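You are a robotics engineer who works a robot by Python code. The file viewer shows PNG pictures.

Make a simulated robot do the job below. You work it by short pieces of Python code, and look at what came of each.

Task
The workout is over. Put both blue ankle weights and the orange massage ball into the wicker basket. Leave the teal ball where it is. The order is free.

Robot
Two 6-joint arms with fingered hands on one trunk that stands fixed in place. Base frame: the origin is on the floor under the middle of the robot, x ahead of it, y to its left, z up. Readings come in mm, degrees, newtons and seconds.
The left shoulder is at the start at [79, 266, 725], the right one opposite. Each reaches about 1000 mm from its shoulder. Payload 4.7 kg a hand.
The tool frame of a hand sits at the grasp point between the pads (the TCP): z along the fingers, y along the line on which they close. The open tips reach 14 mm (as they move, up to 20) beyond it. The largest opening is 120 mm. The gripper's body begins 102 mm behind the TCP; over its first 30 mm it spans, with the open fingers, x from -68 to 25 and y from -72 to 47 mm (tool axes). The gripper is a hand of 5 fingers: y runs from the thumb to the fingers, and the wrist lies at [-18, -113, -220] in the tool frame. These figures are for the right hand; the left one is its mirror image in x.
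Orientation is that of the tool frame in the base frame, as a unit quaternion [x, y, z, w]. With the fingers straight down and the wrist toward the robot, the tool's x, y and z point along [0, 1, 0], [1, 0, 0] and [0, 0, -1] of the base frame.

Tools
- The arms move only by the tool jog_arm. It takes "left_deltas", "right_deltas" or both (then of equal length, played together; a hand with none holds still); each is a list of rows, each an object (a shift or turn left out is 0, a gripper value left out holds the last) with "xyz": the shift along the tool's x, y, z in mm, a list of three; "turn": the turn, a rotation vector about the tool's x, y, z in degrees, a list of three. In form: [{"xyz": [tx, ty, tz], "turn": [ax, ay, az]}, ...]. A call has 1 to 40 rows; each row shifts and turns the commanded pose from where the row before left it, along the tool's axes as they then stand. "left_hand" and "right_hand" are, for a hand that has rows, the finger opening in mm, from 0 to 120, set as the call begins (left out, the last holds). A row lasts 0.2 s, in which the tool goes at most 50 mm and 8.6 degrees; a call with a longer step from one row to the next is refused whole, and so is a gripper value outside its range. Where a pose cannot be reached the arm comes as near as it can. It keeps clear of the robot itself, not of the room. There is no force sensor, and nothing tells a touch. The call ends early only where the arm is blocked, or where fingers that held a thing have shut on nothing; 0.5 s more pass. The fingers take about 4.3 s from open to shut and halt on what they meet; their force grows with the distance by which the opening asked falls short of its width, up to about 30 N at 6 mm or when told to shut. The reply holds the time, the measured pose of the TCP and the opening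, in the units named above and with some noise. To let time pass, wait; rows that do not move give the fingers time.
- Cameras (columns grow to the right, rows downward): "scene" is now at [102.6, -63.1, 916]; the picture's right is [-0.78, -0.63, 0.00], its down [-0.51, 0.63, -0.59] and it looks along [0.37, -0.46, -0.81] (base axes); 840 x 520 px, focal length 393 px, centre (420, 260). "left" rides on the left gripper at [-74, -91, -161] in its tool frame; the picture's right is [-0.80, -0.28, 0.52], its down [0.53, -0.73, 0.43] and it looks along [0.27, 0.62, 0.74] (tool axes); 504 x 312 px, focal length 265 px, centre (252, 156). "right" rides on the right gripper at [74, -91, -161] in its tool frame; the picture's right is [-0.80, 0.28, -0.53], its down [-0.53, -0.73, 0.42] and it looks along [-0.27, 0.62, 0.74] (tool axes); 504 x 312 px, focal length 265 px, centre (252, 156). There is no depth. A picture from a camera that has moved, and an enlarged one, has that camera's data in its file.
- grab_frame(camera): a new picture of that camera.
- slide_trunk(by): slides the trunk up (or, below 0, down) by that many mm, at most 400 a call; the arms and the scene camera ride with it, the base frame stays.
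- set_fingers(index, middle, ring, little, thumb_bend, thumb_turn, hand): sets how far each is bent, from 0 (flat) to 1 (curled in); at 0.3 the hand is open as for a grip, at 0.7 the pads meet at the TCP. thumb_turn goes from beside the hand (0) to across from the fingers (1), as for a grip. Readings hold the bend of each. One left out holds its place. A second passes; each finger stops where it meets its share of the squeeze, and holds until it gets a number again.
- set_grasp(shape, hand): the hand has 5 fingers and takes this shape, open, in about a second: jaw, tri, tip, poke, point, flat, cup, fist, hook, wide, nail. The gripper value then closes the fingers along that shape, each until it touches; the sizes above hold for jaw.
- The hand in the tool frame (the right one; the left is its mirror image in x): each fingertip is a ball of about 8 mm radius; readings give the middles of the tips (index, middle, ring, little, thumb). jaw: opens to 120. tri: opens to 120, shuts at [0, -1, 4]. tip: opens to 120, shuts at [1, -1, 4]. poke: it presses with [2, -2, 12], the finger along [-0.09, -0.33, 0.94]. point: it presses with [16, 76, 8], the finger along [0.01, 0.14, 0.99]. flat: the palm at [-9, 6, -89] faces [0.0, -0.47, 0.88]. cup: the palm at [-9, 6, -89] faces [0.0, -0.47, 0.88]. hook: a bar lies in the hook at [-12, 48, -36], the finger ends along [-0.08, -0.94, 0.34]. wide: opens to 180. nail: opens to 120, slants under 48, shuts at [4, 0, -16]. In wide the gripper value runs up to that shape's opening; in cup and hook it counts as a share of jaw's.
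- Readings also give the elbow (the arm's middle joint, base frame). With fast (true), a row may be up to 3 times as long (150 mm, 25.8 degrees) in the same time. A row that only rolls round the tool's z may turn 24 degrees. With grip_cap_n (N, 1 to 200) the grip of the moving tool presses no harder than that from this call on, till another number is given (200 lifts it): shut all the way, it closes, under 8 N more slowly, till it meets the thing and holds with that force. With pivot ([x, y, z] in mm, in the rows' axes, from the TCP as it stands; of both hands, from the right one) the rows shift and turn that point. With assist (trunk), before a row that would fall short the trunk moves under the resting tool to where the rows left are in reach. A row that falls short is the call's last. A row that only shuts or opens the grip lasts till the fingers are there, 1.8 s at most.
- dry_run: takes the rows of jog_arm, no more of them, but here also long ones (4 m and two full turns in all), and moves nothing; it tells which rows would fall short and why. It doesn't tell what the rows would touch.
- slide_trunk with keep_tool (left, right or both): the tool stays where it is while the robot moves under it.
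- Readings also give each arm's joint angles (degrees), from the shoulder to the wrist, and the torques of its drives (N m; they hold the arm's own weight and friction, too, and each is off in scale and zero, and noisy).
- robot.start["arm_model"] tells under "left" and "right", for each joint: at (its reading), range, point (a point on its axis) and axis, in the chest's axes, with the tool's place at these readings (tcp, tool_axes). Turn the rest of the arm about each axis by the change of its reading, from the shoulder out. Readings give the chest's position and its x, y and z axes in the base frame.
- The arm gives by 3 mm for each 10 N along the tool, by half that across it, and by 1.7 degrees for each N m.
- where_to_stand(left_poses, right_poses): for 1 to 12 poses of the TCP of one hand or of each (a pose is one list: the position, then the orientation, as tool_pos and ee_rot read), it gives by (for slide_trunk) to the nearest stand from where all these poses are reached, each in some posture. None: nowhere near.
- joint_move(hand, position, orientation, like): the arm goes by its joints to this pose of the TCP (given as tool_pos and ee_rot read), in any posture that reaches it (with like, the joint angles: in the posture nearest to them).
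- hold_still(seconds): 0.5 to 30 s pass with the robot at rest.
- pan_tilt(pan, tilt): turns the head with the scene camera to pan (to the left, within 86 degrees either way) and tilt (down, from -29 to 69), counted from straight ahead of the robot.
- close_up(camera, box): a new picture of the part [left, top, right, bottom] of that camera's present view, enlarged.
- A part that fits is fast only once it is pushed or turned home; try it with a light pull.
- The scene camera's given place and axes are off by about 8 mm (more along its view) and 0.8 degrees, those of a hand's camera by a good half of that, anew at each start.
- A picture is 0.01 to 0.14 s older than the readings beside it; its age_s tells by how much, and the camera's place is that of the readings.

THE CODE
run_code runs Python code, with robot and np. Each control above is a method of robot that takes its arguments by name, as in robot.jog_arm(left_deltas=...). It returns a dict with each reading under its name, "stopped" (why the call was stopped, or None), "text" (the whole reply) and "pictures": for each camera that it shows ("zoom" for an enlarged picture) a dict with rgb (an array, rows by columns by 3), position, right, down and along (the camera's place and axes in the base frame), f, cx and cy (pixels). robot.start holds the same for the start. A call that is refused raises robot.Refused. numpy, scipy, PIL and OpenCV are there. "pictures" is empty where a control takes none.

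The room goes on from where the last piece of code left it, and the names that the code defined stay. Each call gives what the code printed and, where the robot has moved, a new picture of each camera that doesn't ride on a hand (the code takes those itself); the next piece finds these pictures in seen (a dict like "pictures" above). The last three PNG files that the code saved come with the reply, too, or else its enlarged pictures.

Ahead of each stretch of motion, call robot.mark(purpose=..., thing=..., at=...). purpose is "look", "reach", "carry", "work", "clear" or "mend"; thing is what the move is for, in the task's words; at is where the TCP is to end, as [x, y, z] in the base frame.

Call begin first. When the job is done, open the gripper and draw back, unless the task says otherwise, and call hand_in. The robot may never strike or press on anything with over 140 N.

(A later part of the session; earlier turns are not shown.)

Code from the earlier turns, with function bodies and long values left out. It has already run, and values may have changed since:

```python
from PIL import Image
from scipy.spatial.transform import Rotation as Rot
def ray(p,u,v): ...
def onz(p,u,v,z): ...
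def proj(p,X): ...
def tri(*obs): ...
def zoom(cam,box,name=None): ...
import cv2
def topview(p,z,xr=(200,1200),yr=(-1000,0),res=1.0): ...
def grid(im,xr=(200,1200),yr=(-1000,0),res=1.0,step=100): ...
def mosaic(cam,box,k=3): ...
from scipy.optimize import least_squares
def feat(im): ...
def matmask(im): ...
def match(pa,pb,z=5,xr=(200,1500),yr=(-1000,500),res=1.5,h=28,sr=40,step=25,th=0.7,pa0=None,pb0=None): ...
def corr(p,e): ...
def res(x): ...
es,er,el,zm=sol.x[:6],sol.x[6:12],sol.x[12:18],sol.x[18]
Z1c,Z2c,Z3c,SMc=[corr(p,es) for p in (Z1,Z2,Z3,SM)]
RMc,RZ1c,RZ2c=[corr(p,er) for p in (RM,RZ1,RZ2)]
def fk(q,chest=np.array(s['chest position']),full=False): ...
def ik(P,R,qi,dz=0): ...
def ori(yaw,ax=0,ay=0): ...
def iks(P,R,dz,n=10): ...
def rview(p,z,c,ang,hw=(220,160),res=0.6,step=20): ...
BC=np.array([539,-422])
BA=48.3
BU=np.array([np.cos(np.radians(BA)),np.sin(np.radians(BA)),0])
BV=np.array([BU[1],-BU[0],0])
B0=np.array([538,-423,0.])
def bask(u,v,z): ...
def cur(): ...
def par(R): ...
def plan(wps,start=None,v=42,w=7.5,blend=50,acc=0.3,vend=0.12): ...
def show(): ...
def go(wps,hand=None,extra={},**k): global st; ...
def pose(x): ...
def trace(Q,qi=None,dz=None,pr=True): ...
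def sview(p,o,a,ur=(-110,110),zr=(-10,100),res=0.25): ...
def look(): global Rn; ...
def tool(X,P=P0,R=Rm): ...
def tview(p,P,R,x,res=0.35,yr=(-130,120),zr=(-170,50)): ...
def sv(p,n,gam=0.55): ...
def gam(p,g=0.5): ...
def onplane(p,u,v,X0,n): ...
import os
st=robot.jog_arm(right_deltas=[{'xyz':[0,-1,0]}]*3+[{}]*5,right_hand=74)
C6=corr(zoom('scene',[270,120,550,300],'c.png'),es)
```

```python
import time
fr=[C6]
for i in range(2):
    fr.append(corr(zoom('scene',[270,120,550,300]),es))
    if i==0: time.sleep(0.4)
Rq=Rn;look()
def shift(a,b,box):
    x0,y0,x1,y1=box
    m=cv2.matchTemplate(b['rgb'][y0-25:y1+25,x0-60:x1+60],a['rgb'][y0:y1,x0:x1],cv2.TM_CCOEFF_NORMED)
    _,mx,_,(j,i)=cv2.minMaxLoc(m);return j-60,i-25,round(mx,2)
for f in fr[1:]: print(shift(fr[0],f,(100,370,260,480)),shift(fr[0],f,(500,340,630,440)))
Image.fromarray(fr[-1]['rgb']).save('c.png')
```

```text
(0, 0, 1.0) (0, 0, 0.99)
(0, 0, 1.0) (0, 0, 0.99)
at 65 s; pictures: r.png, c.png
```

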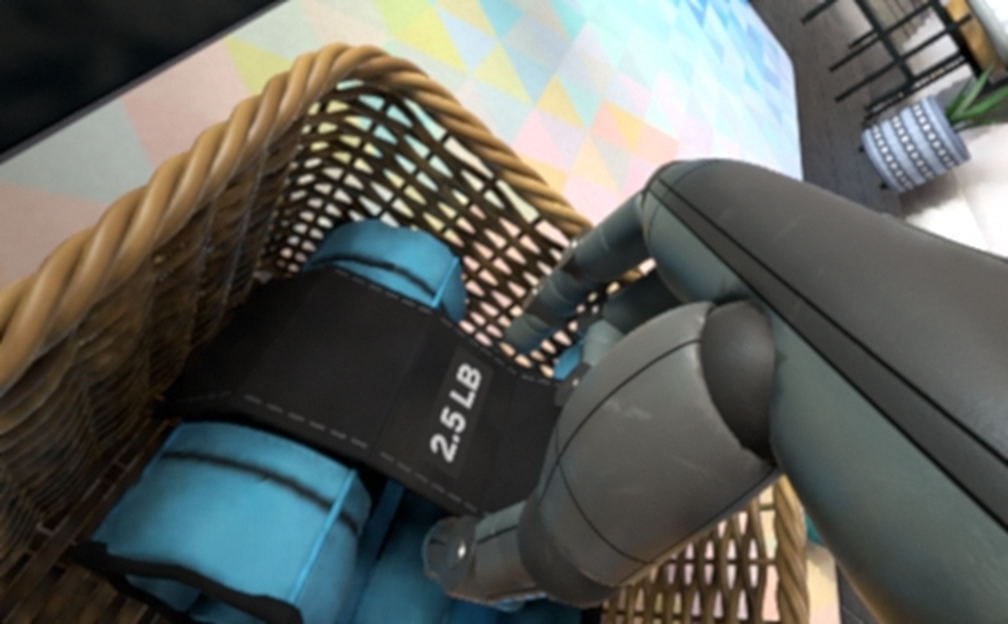

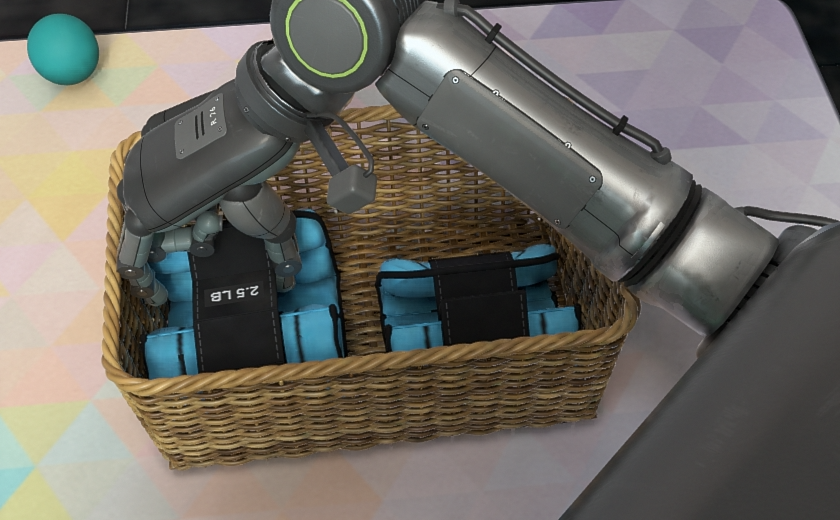

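```python
def rimcurve(a=173,b=118.5,r=24,z=128):
    pts=[]
    for cx,cy,a0 in ((a-r,b-r,0),(-a+r,b-r,90),(-a+r,-b+r,180),(a-r,-b+r,270)):
        for t in np.radians(np.linspace(a0,a0+90,12)): pts.append([cx+r*np.cos(t),cy+r*np.sin(t),z])
    pts.append(pts[0]);return np.array(pts)
RIM=rimcurve();BM=np.stack([BU,BV,[0,0,1]],1)
def bw(X,x): return (Rot.from_rotvec(np.radians(x[3:6])).apply(np.array(X,float)-[0,0,6])+[0,0,6]+x[:3])@BM.T+B0
def segd(p,poly):
    a=poly[:-1];d=poly[1:]-a;t=np.clip(((p-a)*d).sum(1)/(d*d).sum(1),0,1);return np.linalg.norm(a+d*t[:,None]-p,axis=1).min()
cNL=BM.T@(onz(Z1c,260,485,8)-B0);cNR=BM.T@(onz(Z1c,617,433,8)-B0);print(cNL,cNR)
def fitb(rims,corners,x0=np.zeros(6)):
    def f(x):
        o=[]
        for p,uvs,w in rims:
            W=bw(RIM,x);W=np.concatenate([np.linspace(a,b,6)[:-1] for a,b in zip(W[:-1],W[1:])]+[W[-1:]])
            W=W[(W-p['position'])@p['along']>30];pl=proj(p,W)
            o+=[segd(np.array(uv,float),pl)*w for uv in uvs]
        for p,X,uv in corners: o+=list(proj(p,bw(X,x))-uv)
        return o
    so=least_squares(f,x0);return so.x,np.sqrt(np.mean(so.fun**2))
x,e=fitb([(C6,[(120,380),(628,322),(345,117),(395,113),(112,330),(113,250),(117,170),(250,377),(400,361),(550,344)],1),
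          (Rn,np.array([(340,62),(300,77),(200,162),(100,250),(20,322),(420,87),(500,160),(560,220)])/2,0.6)],[(C6,cNL,(171,468)),(C6,cNR,(596,417))],np.array([-40,0,0,0,0,0.]))
print(x,e)
for X in (cNL,cNR,cNL*[1,-1,1],cNR*[1,-1,1]): print(bw(X,x))
im=C6['rgb'].copy();cv2.polylines(im,[proj(C6,bw(RIM,x)).astype(np.int32)],False,(255,0,0),1);cv2.polylines(im,[proj(C6,bw(RIM,np.zeros(6))).astype(np.int32)],False,(0,255,0),1)
J=fk(np.array(st['right_joint angles']),np.array(st['chest position']),True)[2]
for j in J[2:]: cv2.circle(im,tuple(proj(C6,j).astype(int).tolist()),4,(0,0,255),-1)
Image.fromarray(im).save('a.png')
W=bw(RIM,x);print('forearm axis to rim',min(segd(w,np.array(J[2:5])) for w in np.concatenate([np.linspace(a,b,10) for a,b in zip(W[:-1],W[1:])])))
zoom('scene',[440,180,560,280],'b.png');zoom('scene',[280,160,420,300],'c.png');
```

```text
[ 158.03 -104.38    8.  ] [-159.12 -104.56    8.  ]
[-42.13   0.44   1.63   0.12  -0.23   0.79] 1.5834121555102034
[ 540.06 -267.71   10.04]
[ 325.72 -501.47    8.77]
[ 694.01 -408.72   10.48]
[ 479.93 -642.72    9.22]
forearm axis to rim 88.76007127259818
at 65 s; pictures: a.png, b.png, c.png
```

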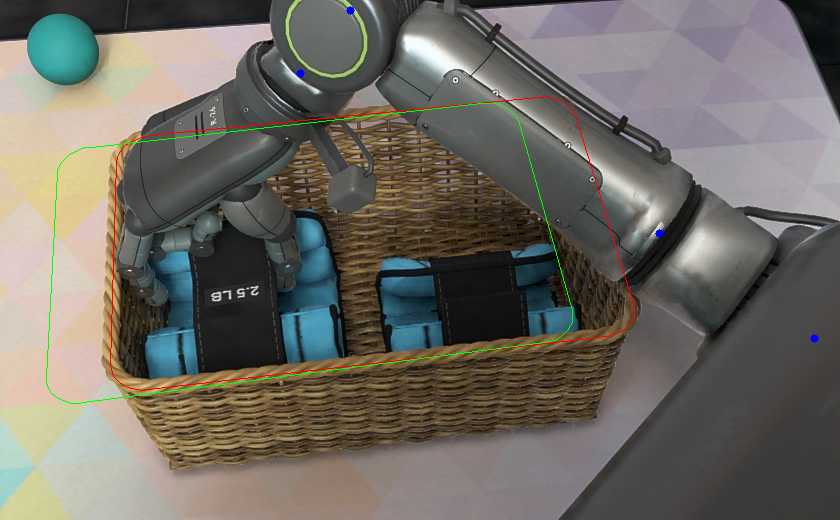

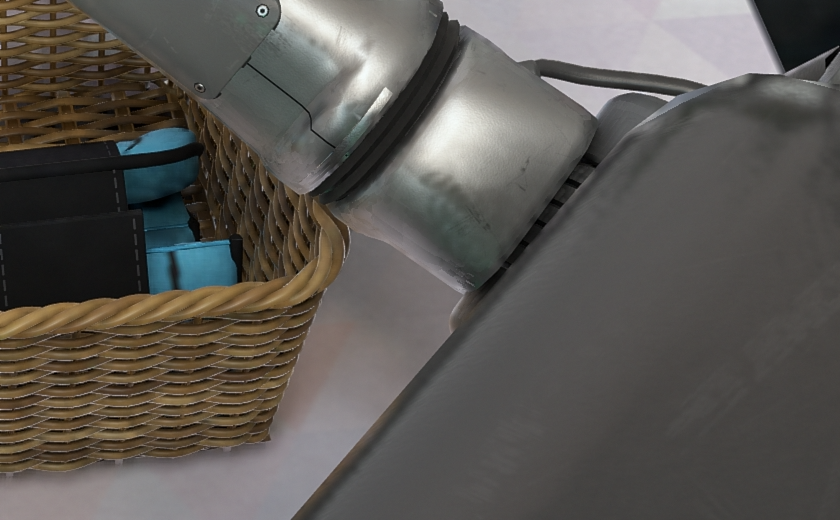

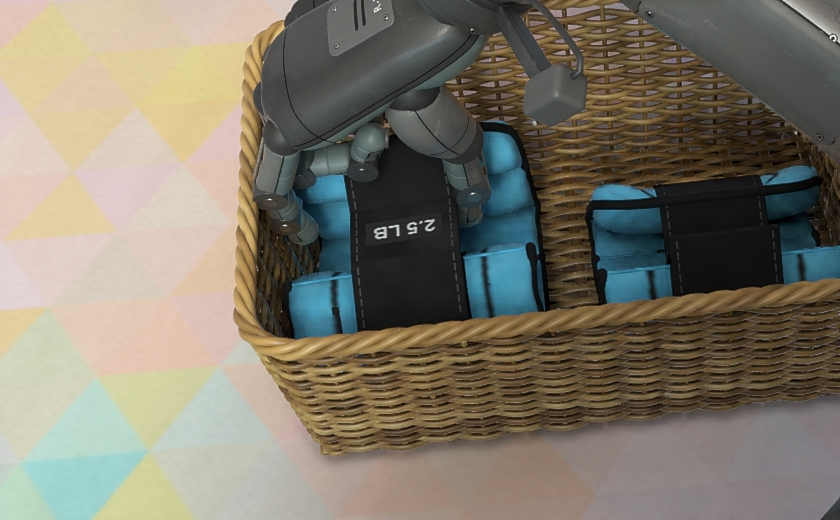

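```python
P,R=cur()
robot.mark(purpose='mend',thing='wicker basket',at=(P+27*BU).tolist())
go([[*(P+27*BU),*par(R)]],v=7)
look();C7=corr(zoom('scene',[270,120,550,300],'c.png'),es)
print(shift(C6,C7,(100,370,260,480)),shift(C6,C7,(500,340,630,440)))
```

```text
8 rows
stopped None t 67.1 P [ 600.2 -357.4   87.8] ori [48.22 -0.15 -5.22] open 73.5 q [16.1, 32.7, 0.0, 103.6, 53.0, -82.8, -33.9] chest [1.5, -1.2, 523.4]
bend [0.45, 0.93, 0.95, 0.96, 0.45, 1.0] tq [26.47, 5.83, -0.56, 10.04, 2.25, 4.05, 0.25]
tips tool [[-0.1, 45.3, 4.6], [-9.8, -4.9, -56.4], [-28.7, -8.2, -65.5], [-42.6, -10.3, -73.3], [0.0, -46.3, 3.4]]
tips [[631.0, -324.0, 83.0], [600.0, -364.0, 145.0], [611.0, -379.0, 156.0], [620.0, -389.0, 165.0], [570.0, -392.0, 84.0]]
(-34, 3, 0.9) (-34, -4, 0.83)
at 67 s; pictures: scene, r.png, c.png
```

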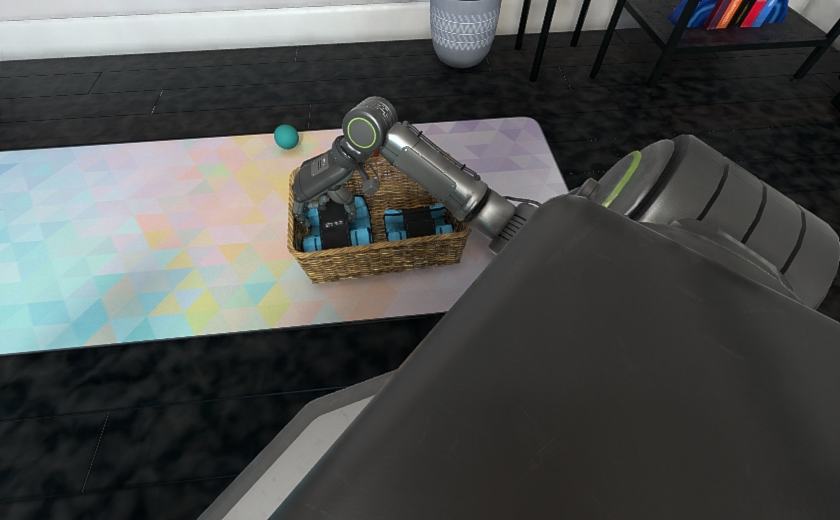

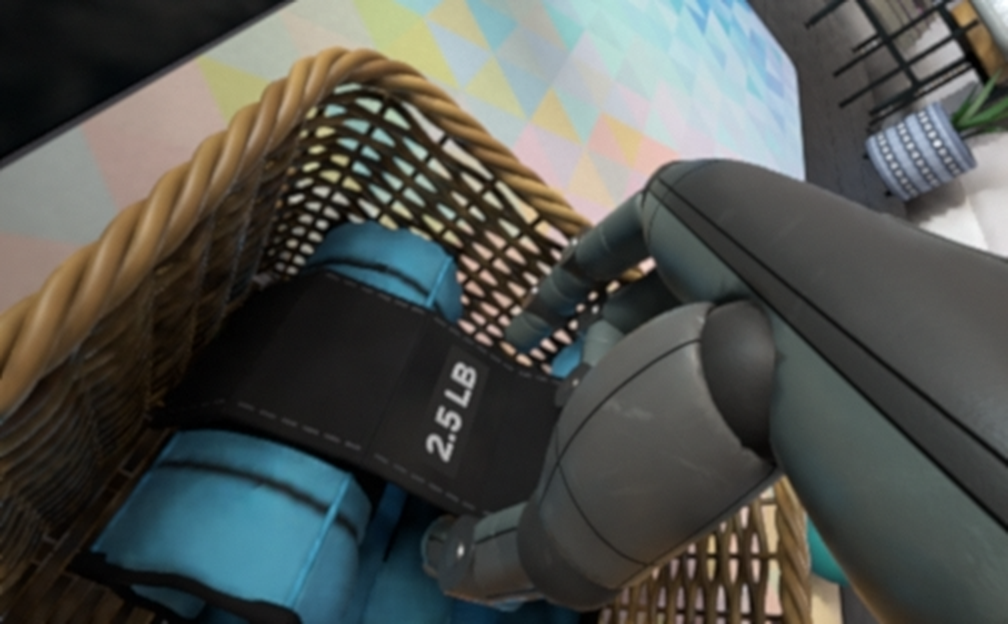

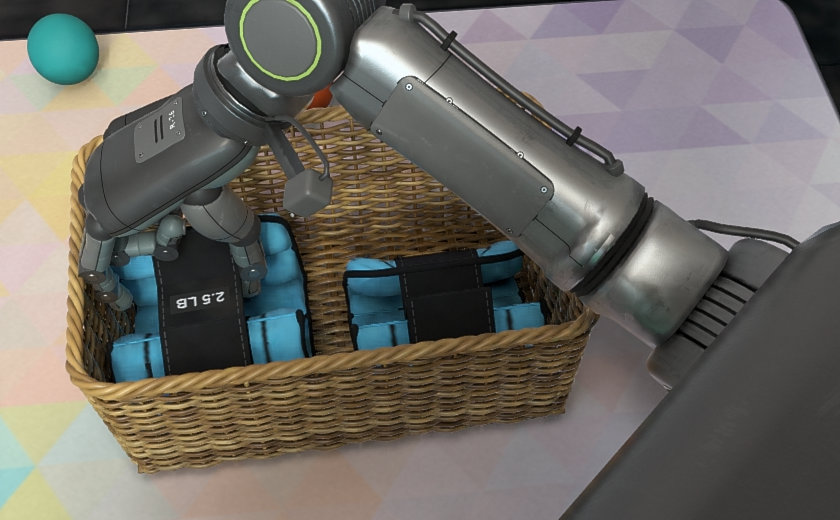

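```python
P,R=cur()
for yaw,lean in ((20,0),(30,-8),(35,-10),(48,-12)): print(yaw,lean,ik(np.array([735,-610,39.]),ori(yaw,0,lean),[37,43,0,38,65,-59,-51],-200))
wp=[[*(P-14*BU+[0,0,10]),48.2,0,-5.2],[*(P-22*BU+[0,0,95]),47,0,-5.5],[730,-605,178,28,0,-8],[734,-610,125,28,0,-8]]
rows,Q=plan(wp,blend=30,acc=0.25)
t=robot.dry_run(right_deltas=rows)['text'].split('\n')[0];print(t)
if t.startswith('every'):
    robot.mark(purpose='reach',thing='orange massage ball',at=[735,-610,39])
    go(wp,blend=30,acc=0.25)
    C8=corr(zoom('scene',[270,120,550,300],'c.png'),es);look()
    print(shift(C7,C8,(70,370,230,480)),shift(C7,C8,(470,340,590,440)))
```

```text
20 0 (array([ 37.15,  42.8 ,   0.  ,  39.06,  64.4 , -59.83, -50.48]), np.float64(6.476844508036216e-13))
30 -8 (array([ 35.03,  42.57,   0.  ,  43.93,  63.61, -59.72, -60.01]), np.float64(5.718233024028707e-13))
35 -10 (array([ 35.29,  42.67,   0.  ,  43.09,  65.47, -60.48, -66.62]), np.float64(2.0491045202817766e-11))
48 -12 (array([ 39.54,  42.98,   0.  ,  33.53,  71.53, -65.02, -86.57]), np.float64(7.157793278275341e-13))
every row is in reach
15 rows
stopped None t 70.9 P [ 735.4 -605.7  127.6] ori [27.97 -0.01 -8.02] open 73.1 q [33.9, 47.5, 0.0, 59.4, 60.9, -67.7, -45.1] chest [1.8, -1.5, 523.4]
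bend [0.45, 0.93, 0.95, 0.96, 0.45, 1.0] tq [25.14, 20.24, -0.48, 7.96, 0.66, 1.11, -0.01]
tips tool [[-0.1, 45.9, 5.0], [-9.8, -4.9, -56.4], [-28.7, -8.2, -65.5], [-42.6, -10.3, -73.3], [0.0, -46.3, 3.4]]
tips [[776.0, -585.0, 123.0], [732.0, -610.0, 185.0], [737.0, -627.0, 196.0], [741.0, -639.0, 206.0], [695.0, -628.0, 124.0]]
(7, -5, 0.93) (7, -1, 0.91)
at 71 s; pictures: scene, c.png, r.png
```

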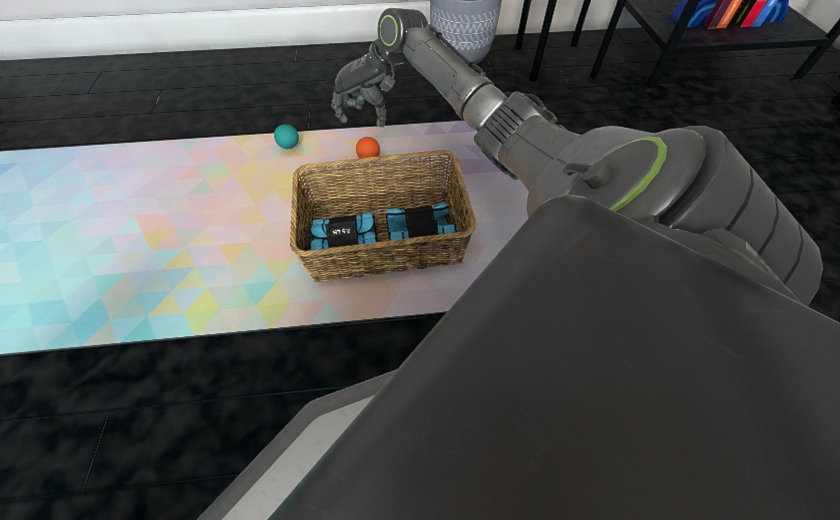

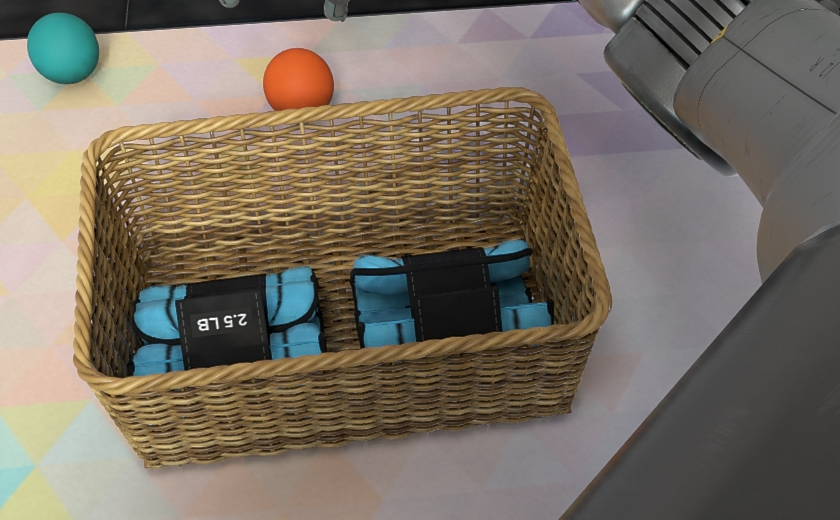

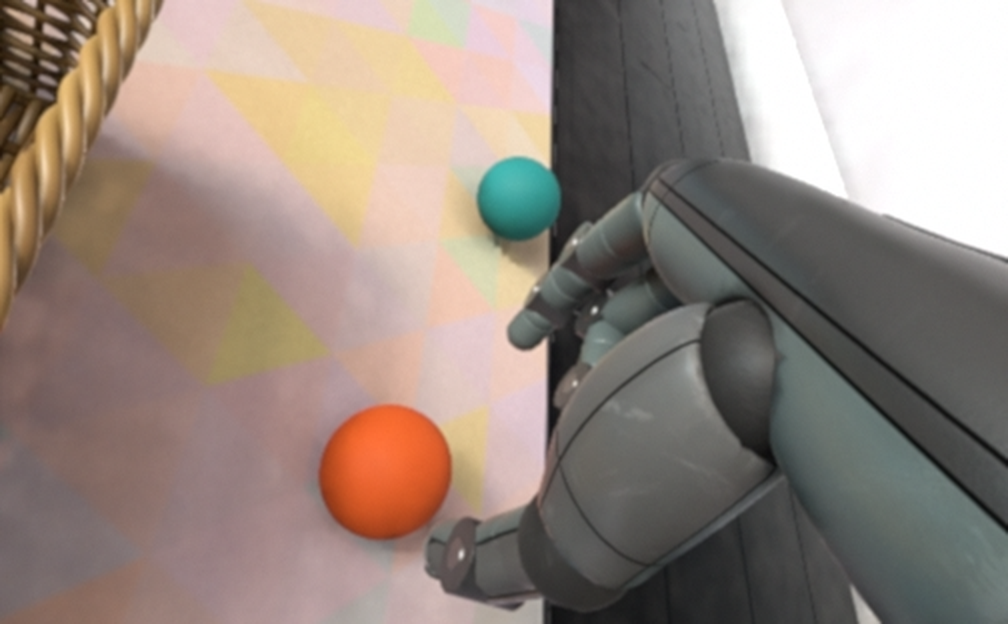

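```python
def ballfit(p,col='o'):
    im=p['rgb'].astype(float)
    m=((im[...,0]>1.55*im[...,1])&(im[...,0]>2*im[...,2])&(im[...,0]>70)) if col=='o' else ((im[...,1]>1.4*im[...,0])&(np.abs(im[...,1]-im[...,2])<0.13*im[...,1])&(im[...,1]>55))
    cs,_=cv2.findContours(m.astype(np.uint8),cv2.RETR_EXTERNAL,cv2.CHAIN_APPROX_NONE)
    c=max(cs,key=cv2.contourArea)[:,0]+0.5
    Dd=np.array([ray(p,*q)[1] for q in c]);n=np.linalg.lstsq(Dd,np.ones(len(Dd)),rcond=None)[0]
    ang=np.arccos(1/np.linalg.norm(n))+0.5/p['f'];n/=np.linalg.norm(n)
    return proj(p,p['position']+100*n),ang
uv,ang=ballfit(Rn);BALL,e=tri((Rn,*uv),(Z1c,407,122),(RMc,753,460));print(BALL,e,'radius',np.sin(ang)*np.linalg.norm(BALL-Rn['position']),onz(Rn,*uv,38))
xb,e=fitb([(C8,[(92,378),(598,322),(536,100),(101,141),(200,125),(400,105),(85,300),(87,220),(250,370),(400,354),(520,340),(572,200),(590,260)],1)],[(C8,cNL,(147,466)),(C8,cNR,(570,412))],np.array([-20,8,0,0,0,0.]));print(xb,e)
st=robot.set_grasp(shape='tri',hand='right');show()
C9=corr(zoom('scene',[270,120,550,300]),es);print(shift(C8,C9,(70,370,230,480)),shift(C8,C9,(470,340,590,440)))
Image.fromarray(rview(C9,62,BC,BA,hw=(240,160))).save('a.png')
```

```text
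[ 733.95 -610.66   39.84] [np.float64(1.3791008940074627), np.float64(1.0072887445405232), np.float64(0.5707963008564133)] radius 31.46305738547892 [ 733.7 -611.8   38. ]
[-21.81  10.46  -1.72   0.66  -0.73   0.14] 0.7416404230316773
stopped None t 71.8 P [ 735.4 -605.6  127.5] ori [27.97 -0.07 -8.12] open 113.1 q [33.9, 47.4, 0.0, 59.5, 60.9, -67.7, -45.1] chest [1.8, -1.5, 523.4]
bend [0.3, 0.34, 0.95, 0.96, 0.32, 0.97] tq [25.94, 20.62, -0.34, 7.87, 0.76, 1.11, 0.03]
tips tool [[10.1, 67.4, 3.4], [-11.5, 62.8, 5.1], [-28.7, -8.2, -65.5], [-42.6, -10.3, -73.3], [-0.5, -69.6, 3.3]]
tips [[790.0, -566.0, 123.0], [797.0, -587.0, 124.0], [737.0, -626.0, 196.0], [741.0, -639.0, 206.0], [674.0, -639.0, 124.0]]
(0, 0, 1.0) (0, 0, 1.0)
at 72 s; pictures: scene, a.png
```

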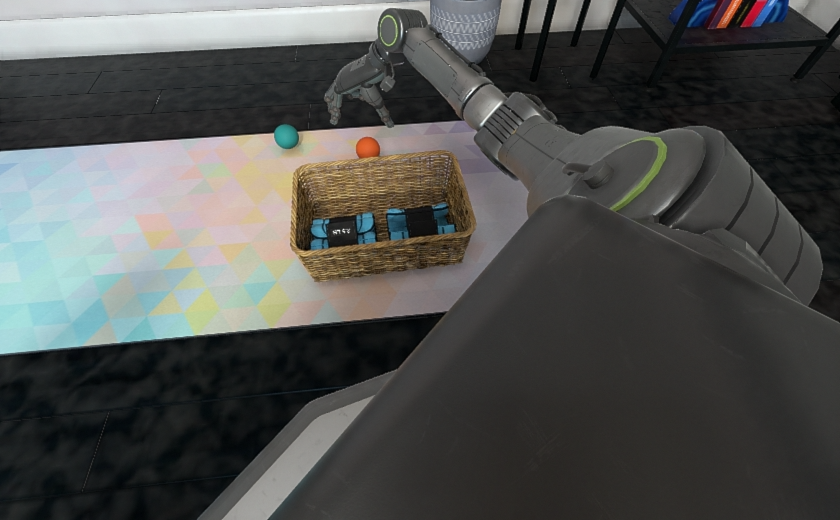

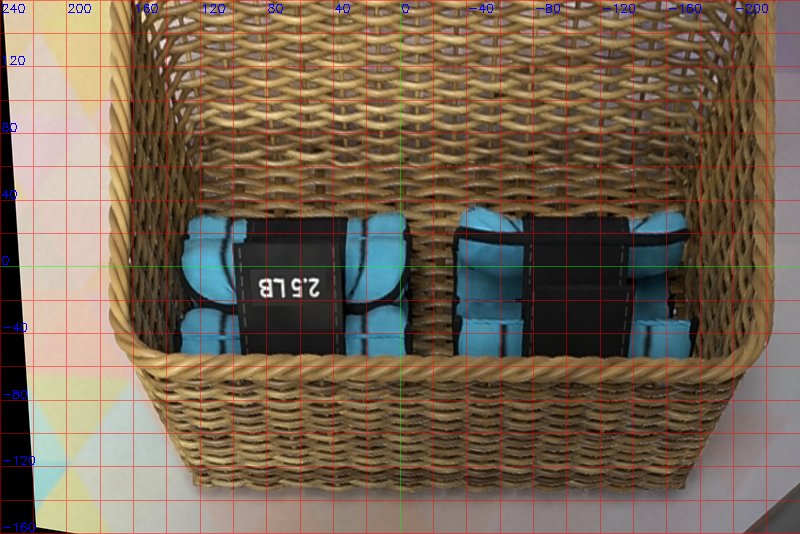

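```python
W=bw(RIM,xb*[1,1,0,0,0,1]);WD=np.concatenate([np.linspace(a,b,10) for a,b in zip(W[:-1],W[1:])])
def clear(x,qi=[20,45,0,90,60,-65,-40]):
    q,e=ik(np.array(x[:3],float),ori(*x[3:]),qi,-200);J=fk(q,np.array(st['chest position']),True)[2]
    return np.round(q),round(e,1),np.round(J[2]),round(min(segd(w,np.array(J[2:5])) for w in WD)),round(np.linalg.norm(WD-J[2],axis=1).min())
print(clear([734,-611,39,28,0,-8]))
for yaw in (48,35):
    for ax in (0,-8):
        for lean in (-15,-22): print(yaw,ax,lean,clear([*bask(-19,70,52),yaw,ax,lean]))
robot.mark(purpose='reach',thing='orange massage ball',at=[733.5,-610.5,39])
go([[733.5,-610.5,39,28,0,-6]],hand=100,v=30)
look()
uv,ang=ballfit(Rn);P,R=cur();print(tool(BALL,P,R))
```

```text
(array([ 34.,  43.,   0.,  46.,  62., -59., -57.]), np.float64(0.0), array([ 326., -530.,  294.]), 135, 168)
48 0 -15 (array([  7.,  44.,   0.,  98.,  60., -65., -47.]), np.float64(0.0), array([ 148., -563.,  224.]), 120, 222)
48 0 -22 (array([  4.,  43.,   0., 102.,  53., -61., -47.]), np.float64(0.0), array([ 130., -557.,  214.]), 113, 232)
48 -8 -15 (array([  4.,  46.,   0.,  96.,  71., -57., -55.]), np.float64(0.0), array([ 129., -574.,  231.]), 116, 245)
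48 -8 -22 (array([  1.,  45.,   0., 100.,  65., -52., -55.]), np.float64(0.0), array([ 112., -569.,  223.]), 110, 255)
35 0 -15 (array([  5.,  42.,   0., 102.,  48., -65., -30.]), np.float64(0.0), array([ 141., -552.,  211.]), 112, 220)
35 0 -22 (array([  4.,  40.,   0., 106.,  39., -64., -31.]), np.float64(0.0), array([ 129., -539.,  198.]), 102, 224)
35 -8 -15 (array([  2.,  44.,   0., 101.,  56., -54., -35.]), np.float64(0.0), array([ 116., -564.,  218.]), 111, 249)
35 -8 -22 (array([  0.,  42.,   0., 105.,  47., -52., -35.]), np.float64(0.0), array([ 103., -553.,  207.]), 103, 253)
7 rows
stopped None t 73.8 P [ 733.2 -611.1   39.5] ori [28.05  0.39 -6.25] open 101.2 q [35.4, 42.9, 0.0, 43.8, 63.4, -60.4, -57.3] chest [1.8, -1.5, 523.4]
bend [0.37, 0.36, 0.95, 0.96, 0.36, 0.98] tq [26.88, 19.55, -0.33, 8.33, 0.94, 0.93, 0.05]
tips tool [[10.1, 58.3, 5.4], [-11.0, 58.8, 4.1], [-28.7, -8.2, -65.5], [-42.6, -10.3, -73.3], [-1.1, -60.7, 4.6]]
tips [[780.0, -575.0, 33.0], [790.0, -594.0, 36.0], [736.0, -634.0, 108.0], [741.0, -646.0, 117.0], [680.0, -641.0, 35.0]]
[-0.    0.87 -0.35]
at 74 s; pictures: scene, r.png
```

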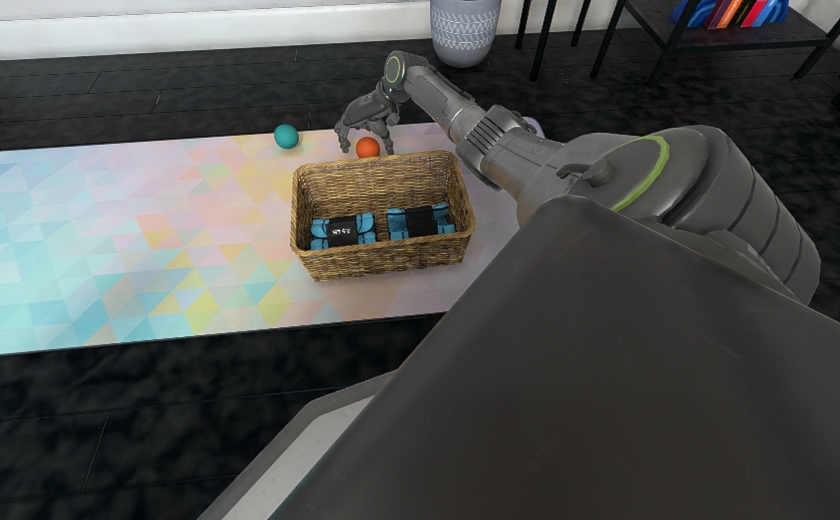

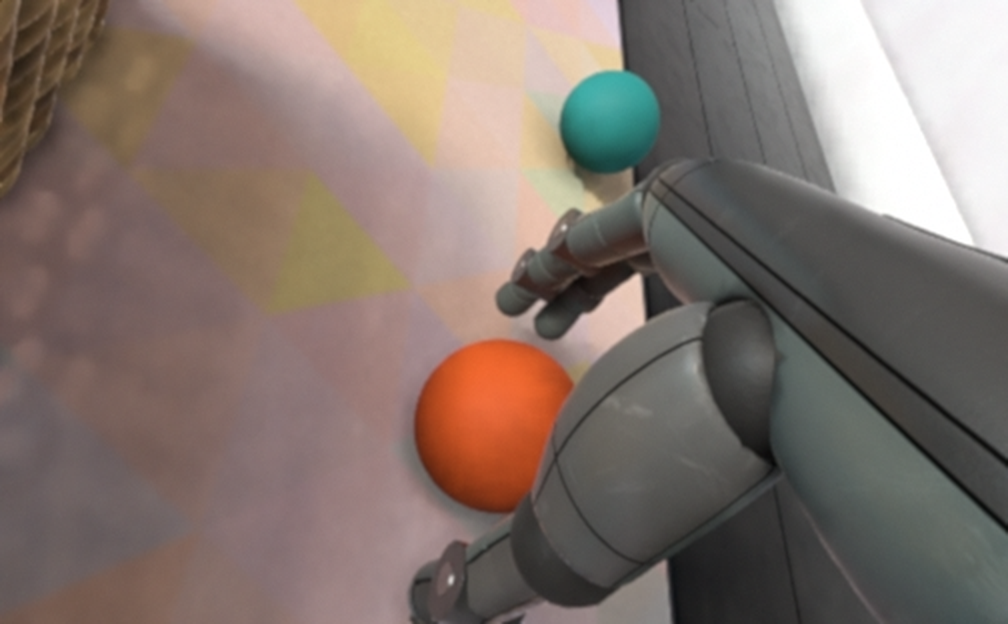

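```python
st=robot.jog_arm(right_deltas=[{}],right_hand=0,grip_cap_n=15);show()
look()
```

```text
stopped None t 76.6 P [ 734.2 -611.    39.4] ori [28.05  0.39 -6.25] open 55.6 q [35.3, 42.9, 0.0, 44.0, 63.4, -60.5, -57.2] chest [2.5, -1.1, 523.2]
bend [0.52, 0.51, 0.99, 1.0, 0.51, 1.0] tq [26.62, 20.04, -0.42, 8.06, 0.95, 0.89, 0.02]
tips tool [[10.9, 34.4, 4.4], [-9.8, 36.6, 3.7], [-28.9, -7.8, -72.0], [-42.6, -9.2, -79.0], [-0.5, -39.0, 4.0]]
tips [[760.0, -586.0, 34.0], [771.0, -603.0, 37.0], [738.0, -633.0, 114.0], [742.0, -645.0, 123.0], [700.0, -630.0, 36.0]]
at 77 s; pictures: scene, r.png
```

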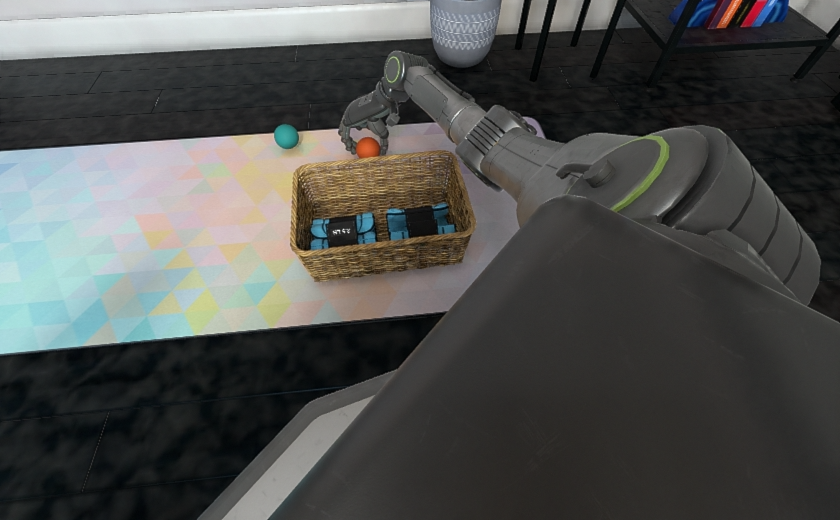

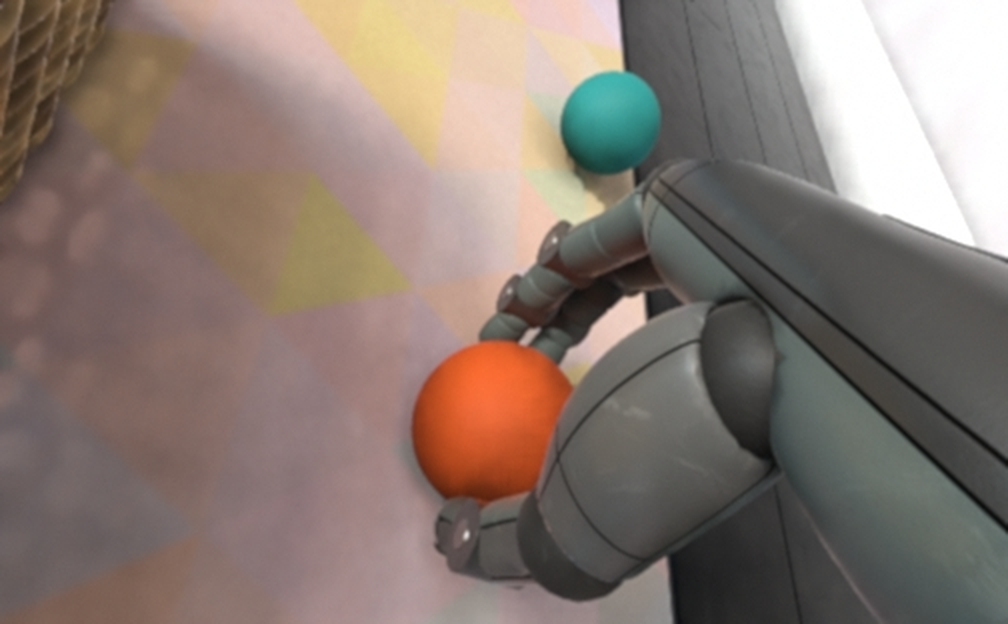

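```python
wp=[[715,-595,200,32,0,-10],[*bask(-19,66,200),48.3,0,-23],[*bask(-19,68,125),48.3,0,-23]]
rows,Q=plan(wp,blend=35,acc=0.25,v=38)
t=robot.dry_run(right_deltas=rows)['text'].split('\n')[0];print(t)
if t.startswith('every'):
    robot.mark(purpose='carry',thing='orange massage ball',at=bask(-19,74,50).tolist())
    go(wp,blend=35,acc=0.25,v=38)
    look();C9=corr(zoom('scene',[270,120,550,300],'c.png'),es)
    Image.fromarray(np.hstack([rview(gam(Rn,.7),22,BC,BA,hw=(200,160)),rview(gam(C9,.7),14,BC,BA,hw=(200,160))])).save('a.png')
    print(shift(C8,C9,(70,370,230,480)),shift(C8,C9,(470,340,590,440)))
```

```text
every row is in reach
16 rows
stopped None t 80.2 P [ 574.4 -482.3  125.2] ori [ 48.02  -0.04 -22.97] open 55.0 q [5.4, 50.4, 0.0, 110.6, 55.7, -65.1, -37.8] chest [1.4, -1.6, 522.4]
bend [0.52, 0.51, 1.0, 1.0, 0.51, 1.0] tq [15.35, 17.87, -0.57, 6.93, 0.09, 1.61, 0.01]
tips tool [[10.9, 34.4, 4.4], [-10.5, 36.4, 5.0], [-30.3, -6.3, -78.2], [-44.0, -7.2, -84.0], [-0.5, -39.0, 4.0]]
tips [[591.0, -451.0, 117.0], [607.0, -463.0, 125.0], [568.0, -485.0, 209.0], [575.0, -493.0, 220.0], [550.0, -513.0, 122.0]]
(0, 0, 0.98) (0, 0, 0.96)
at 80 s; pictures: scene, r.png, c.png, a.png
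```

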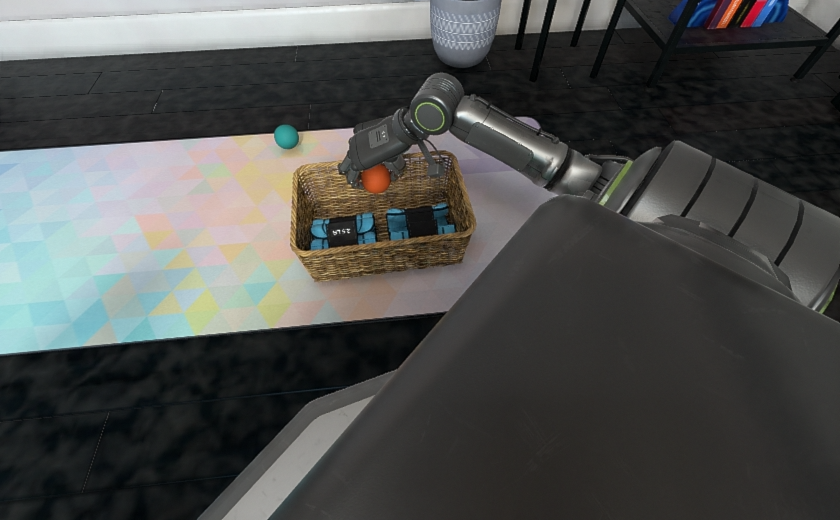

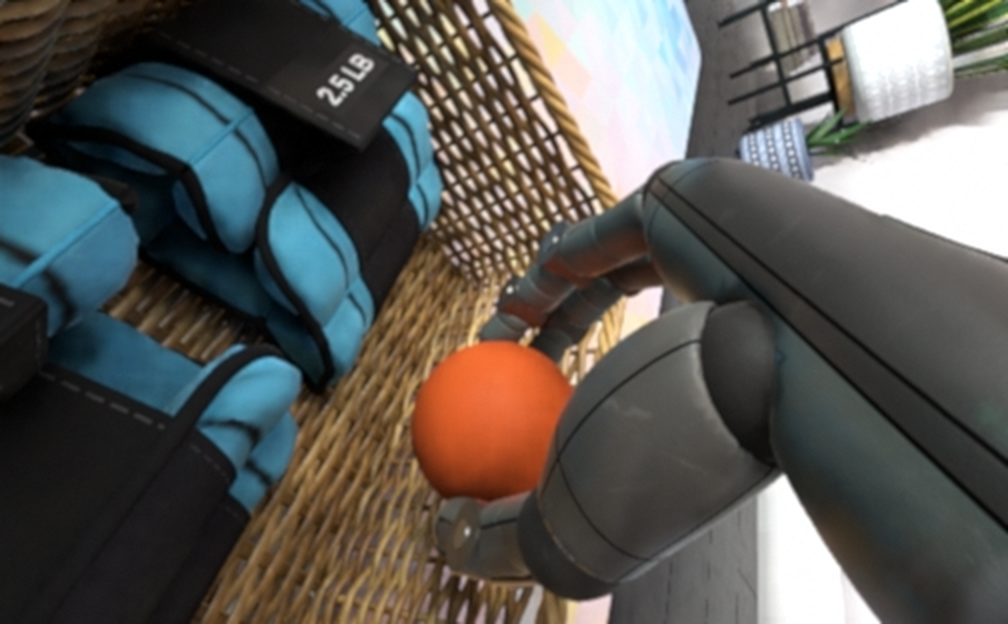

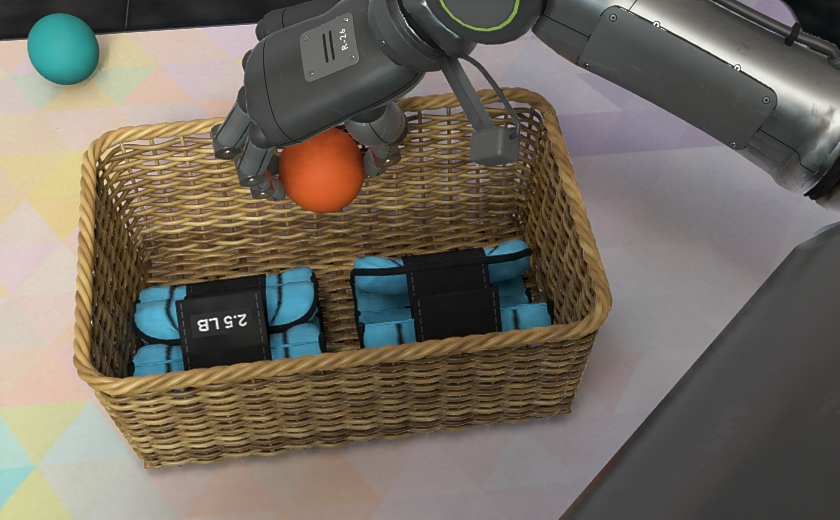

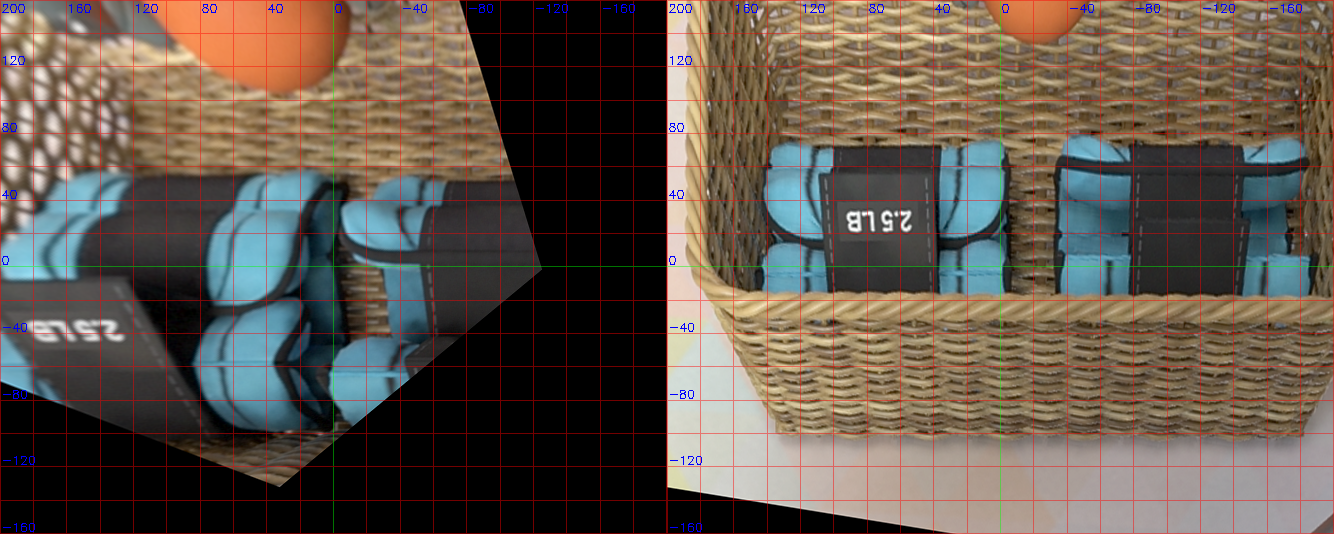

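```python
robot.mark(purpose='carry',thing='orange massage ball',at=bask(-19,77,49).tolist())
go([[*bask(-19,77,49),48.3,0,-25.5]],v=22)
P,R=cur();print(BM.T@(P-B0))
if not st['stopped'] and P[2]<58:
    robot.mark(purpose='clear',thing='orange massage ball',at=bask(-19,55,260).tolist())
    st=robot.jog_arm(right_deltas=[{}],right_hand=88);show()
look();C9=corr(zoom('scene',[270,120,550,300],'c.png'),es)
print(shift(C8,C9,(70,370,230,480)),shift(C8,C9,(470,340,590,440)))
```

```text
8 rows
stopped None t 82.3 P [ 585.  -488.2   49.6] ori [ 48.68  -0.14 -25.26] open 55.0 q [3.4, 42.4, 0.0, 102.5, 51.4, -59.0, -48.9] chest [1.4, -1.5, 522.4]
bend [0.52, 0.51, 1.0, 1.0, 0.51, 1.0] tq [16.32, 16.71, -0.38, 8.32, 0.34, 1.44, 0.08]
tips tool [[10.9, 34.4, 4.4], [-10.5, 36.4, 5.0], [-30.3, -6.3, -78.2], [-44.0, -7.2, -84.0], [-0.5, -39.0, 4.0]]
tips [[602.0, -457.0, 41.0], [618.0, -469.0, 50.0], [576.0, -489.0, 133.0], [583.0, -496.0, 144.0], [561.0, -519.0, 46.0]]
[-17.41  78.47  49.6 ]
stopped None t 85.1 P [ 583.2 -488.5   49.4] ori [ 48.54  -0.28 -25.21] open 90.2 q [3.4, 42.5, 0.0, 102.4, 51.4, -58.9, -49.0] chest [1.4, -1.4, 522.4]
bend [0.41, 0.41, 0.95, 0.96, 0.39, 0.99] tq [14.91, 15.84, -0.31, 7.62, 0.3, 1.39, 0.05]
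tips tool [[10.6, 52.7, 4.6], [-10.9, 52.6, 5.1], [-28.7, -9.1, -66.1], [-42.7, -9.5, -73.3], [0.3, -53.9, 3.6]]
tips [[612.0, -444.0, 41.0], [627.0, -457.0, 50.0], [575.0, -494.0, 121.0], [582.0, -501.0, 134.0], [549.0, -530.0, 46.0]]
(0, 1, 0.96) (-1, 1, 0.9)
at 85 s; pictures: scene, r.png, c.png
```

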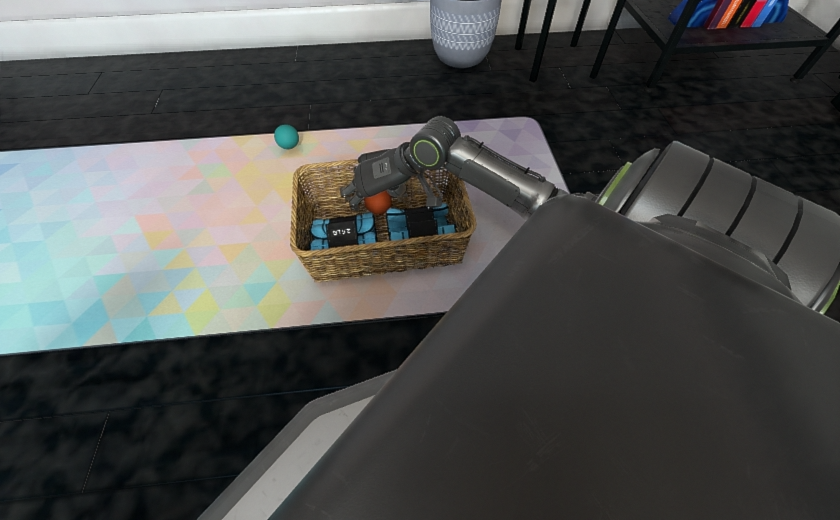

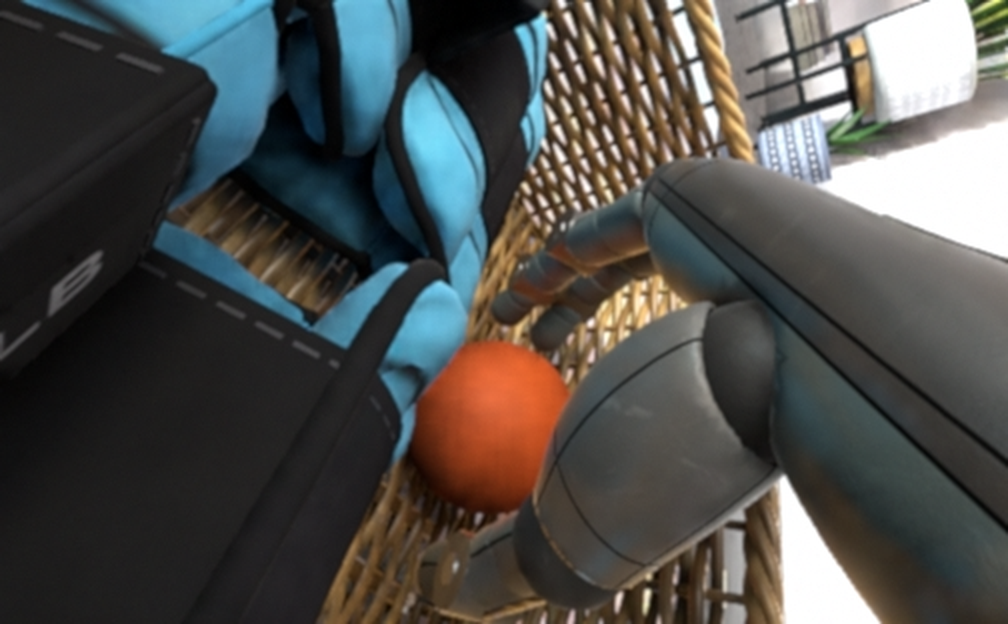

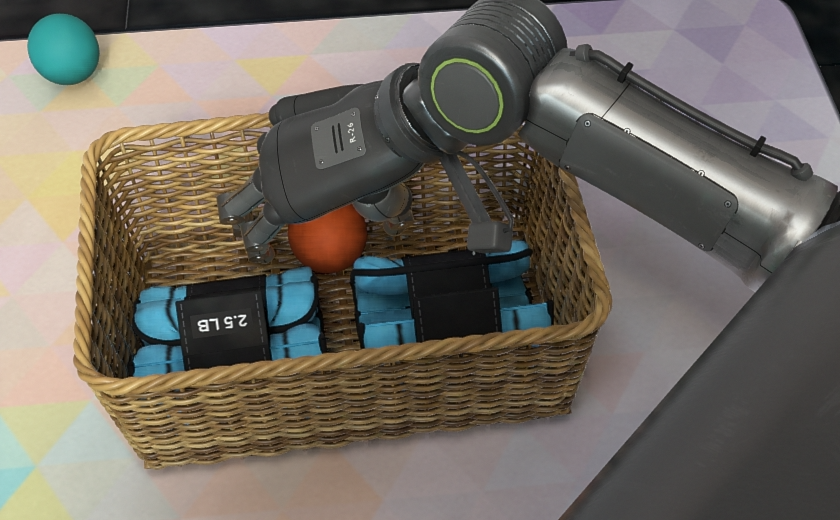

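```python
wp=[[*bask(-19,70,125),48.3,0,-24],[*bask(-19,55,280),48.3,0,-14]]
rows,Q=plan(wp,acc=0.25)
t=robot.dry_run(right_deltas=rows)['text'].split('\n')[0];print(t)
if t.startswith('every'):
    robot.mark(purpose='clear',thing='orange massage ball',at=bask(-19,55,280).tolist())
    go(wp,acc=0.25)
time.sleep(1.5)
look();C9=corr(zoom('scene',[270,120,550,300],'c.png'),es)
print(shift(C8,C9,(70,370,230,480)),shift(C8,C9,(470,340,590,440)))
print('teal',onz(C9,63,48,39))
```

```text
every row is in reach
11 rows
stopped None t 87.8 P [ 567.3 -472.6  278.2] ori [ 48.11   0.19 -13.97] open 90.2 q [16.4, 67.2, 0.0, 114.4, 76.6, -74.0, -23.4] chest [1.5, -1.6, 522.4]
bend [0.41, 0.41, 0.95, 0.96, 0.39, 0.99] tq [17.32, 20.88, -0.32, 2.81, 0.2, 1.26, 0.0]
tips tool [[10.6, 52.7, 4.6], [-10.9, 52.6, 5.1], [-28.7, -9.1, -66.1], [-42.7, -9.5, -73.3], [0.3, -53.9, 3.6]]
tips [[596.0, -427.0, 271.0], [611.0, -441.0, 276.0], [570.0, -487.0, 349.0], [579.0, -495.0, 360.0], [532.0, -513.0, 275.0]]
(1, 0, 0.96) (1, 0, 0.93)
teal [ 941.74 -510.69   39.  ]
at 88 s; pictures: scene, r.png, c.png
```

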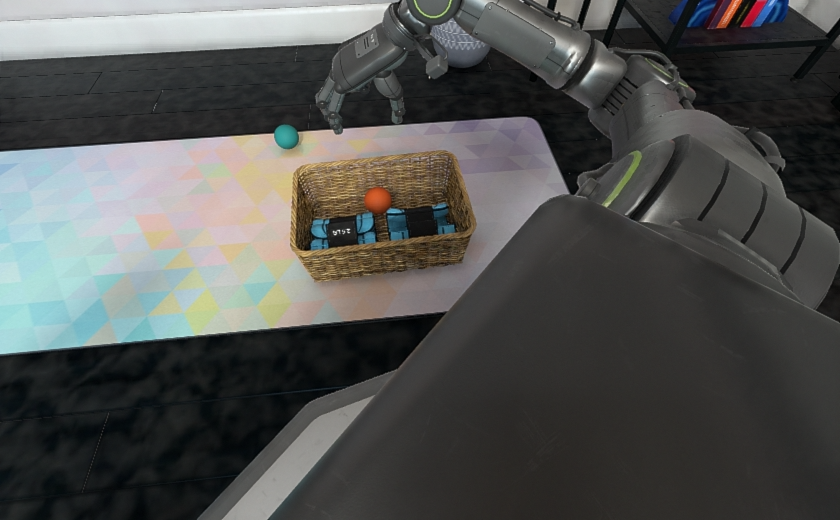

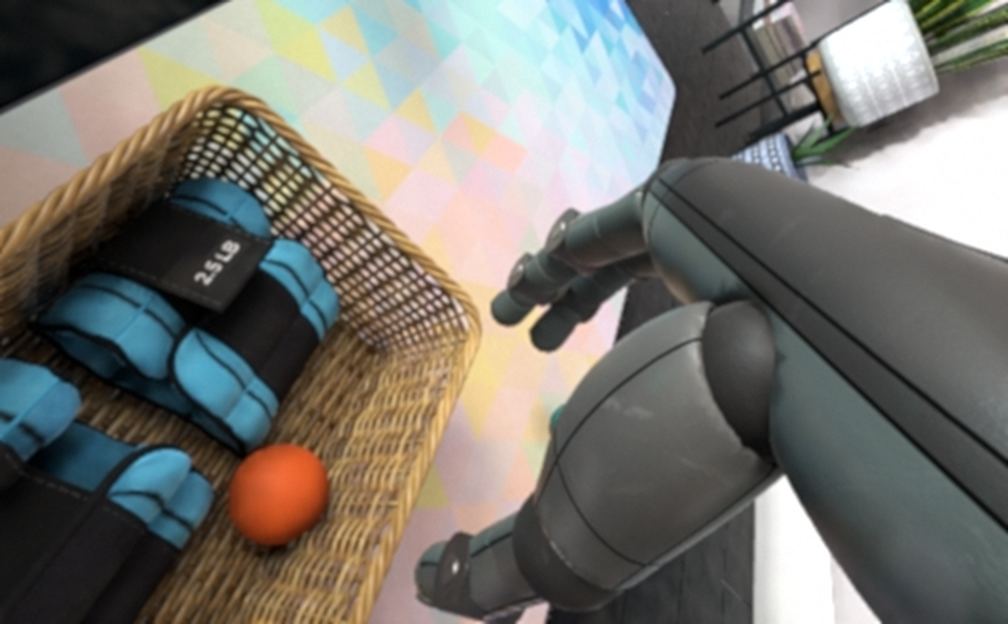

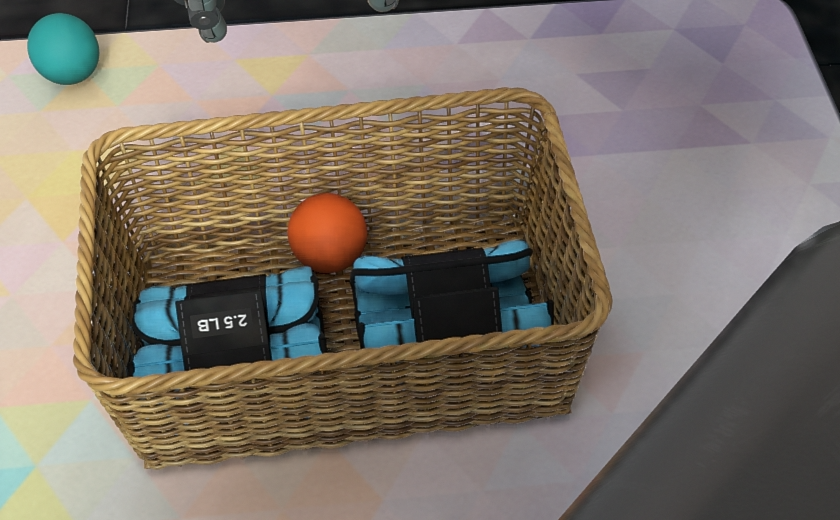

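Request:
hand_in()

```text
Handed in.
```

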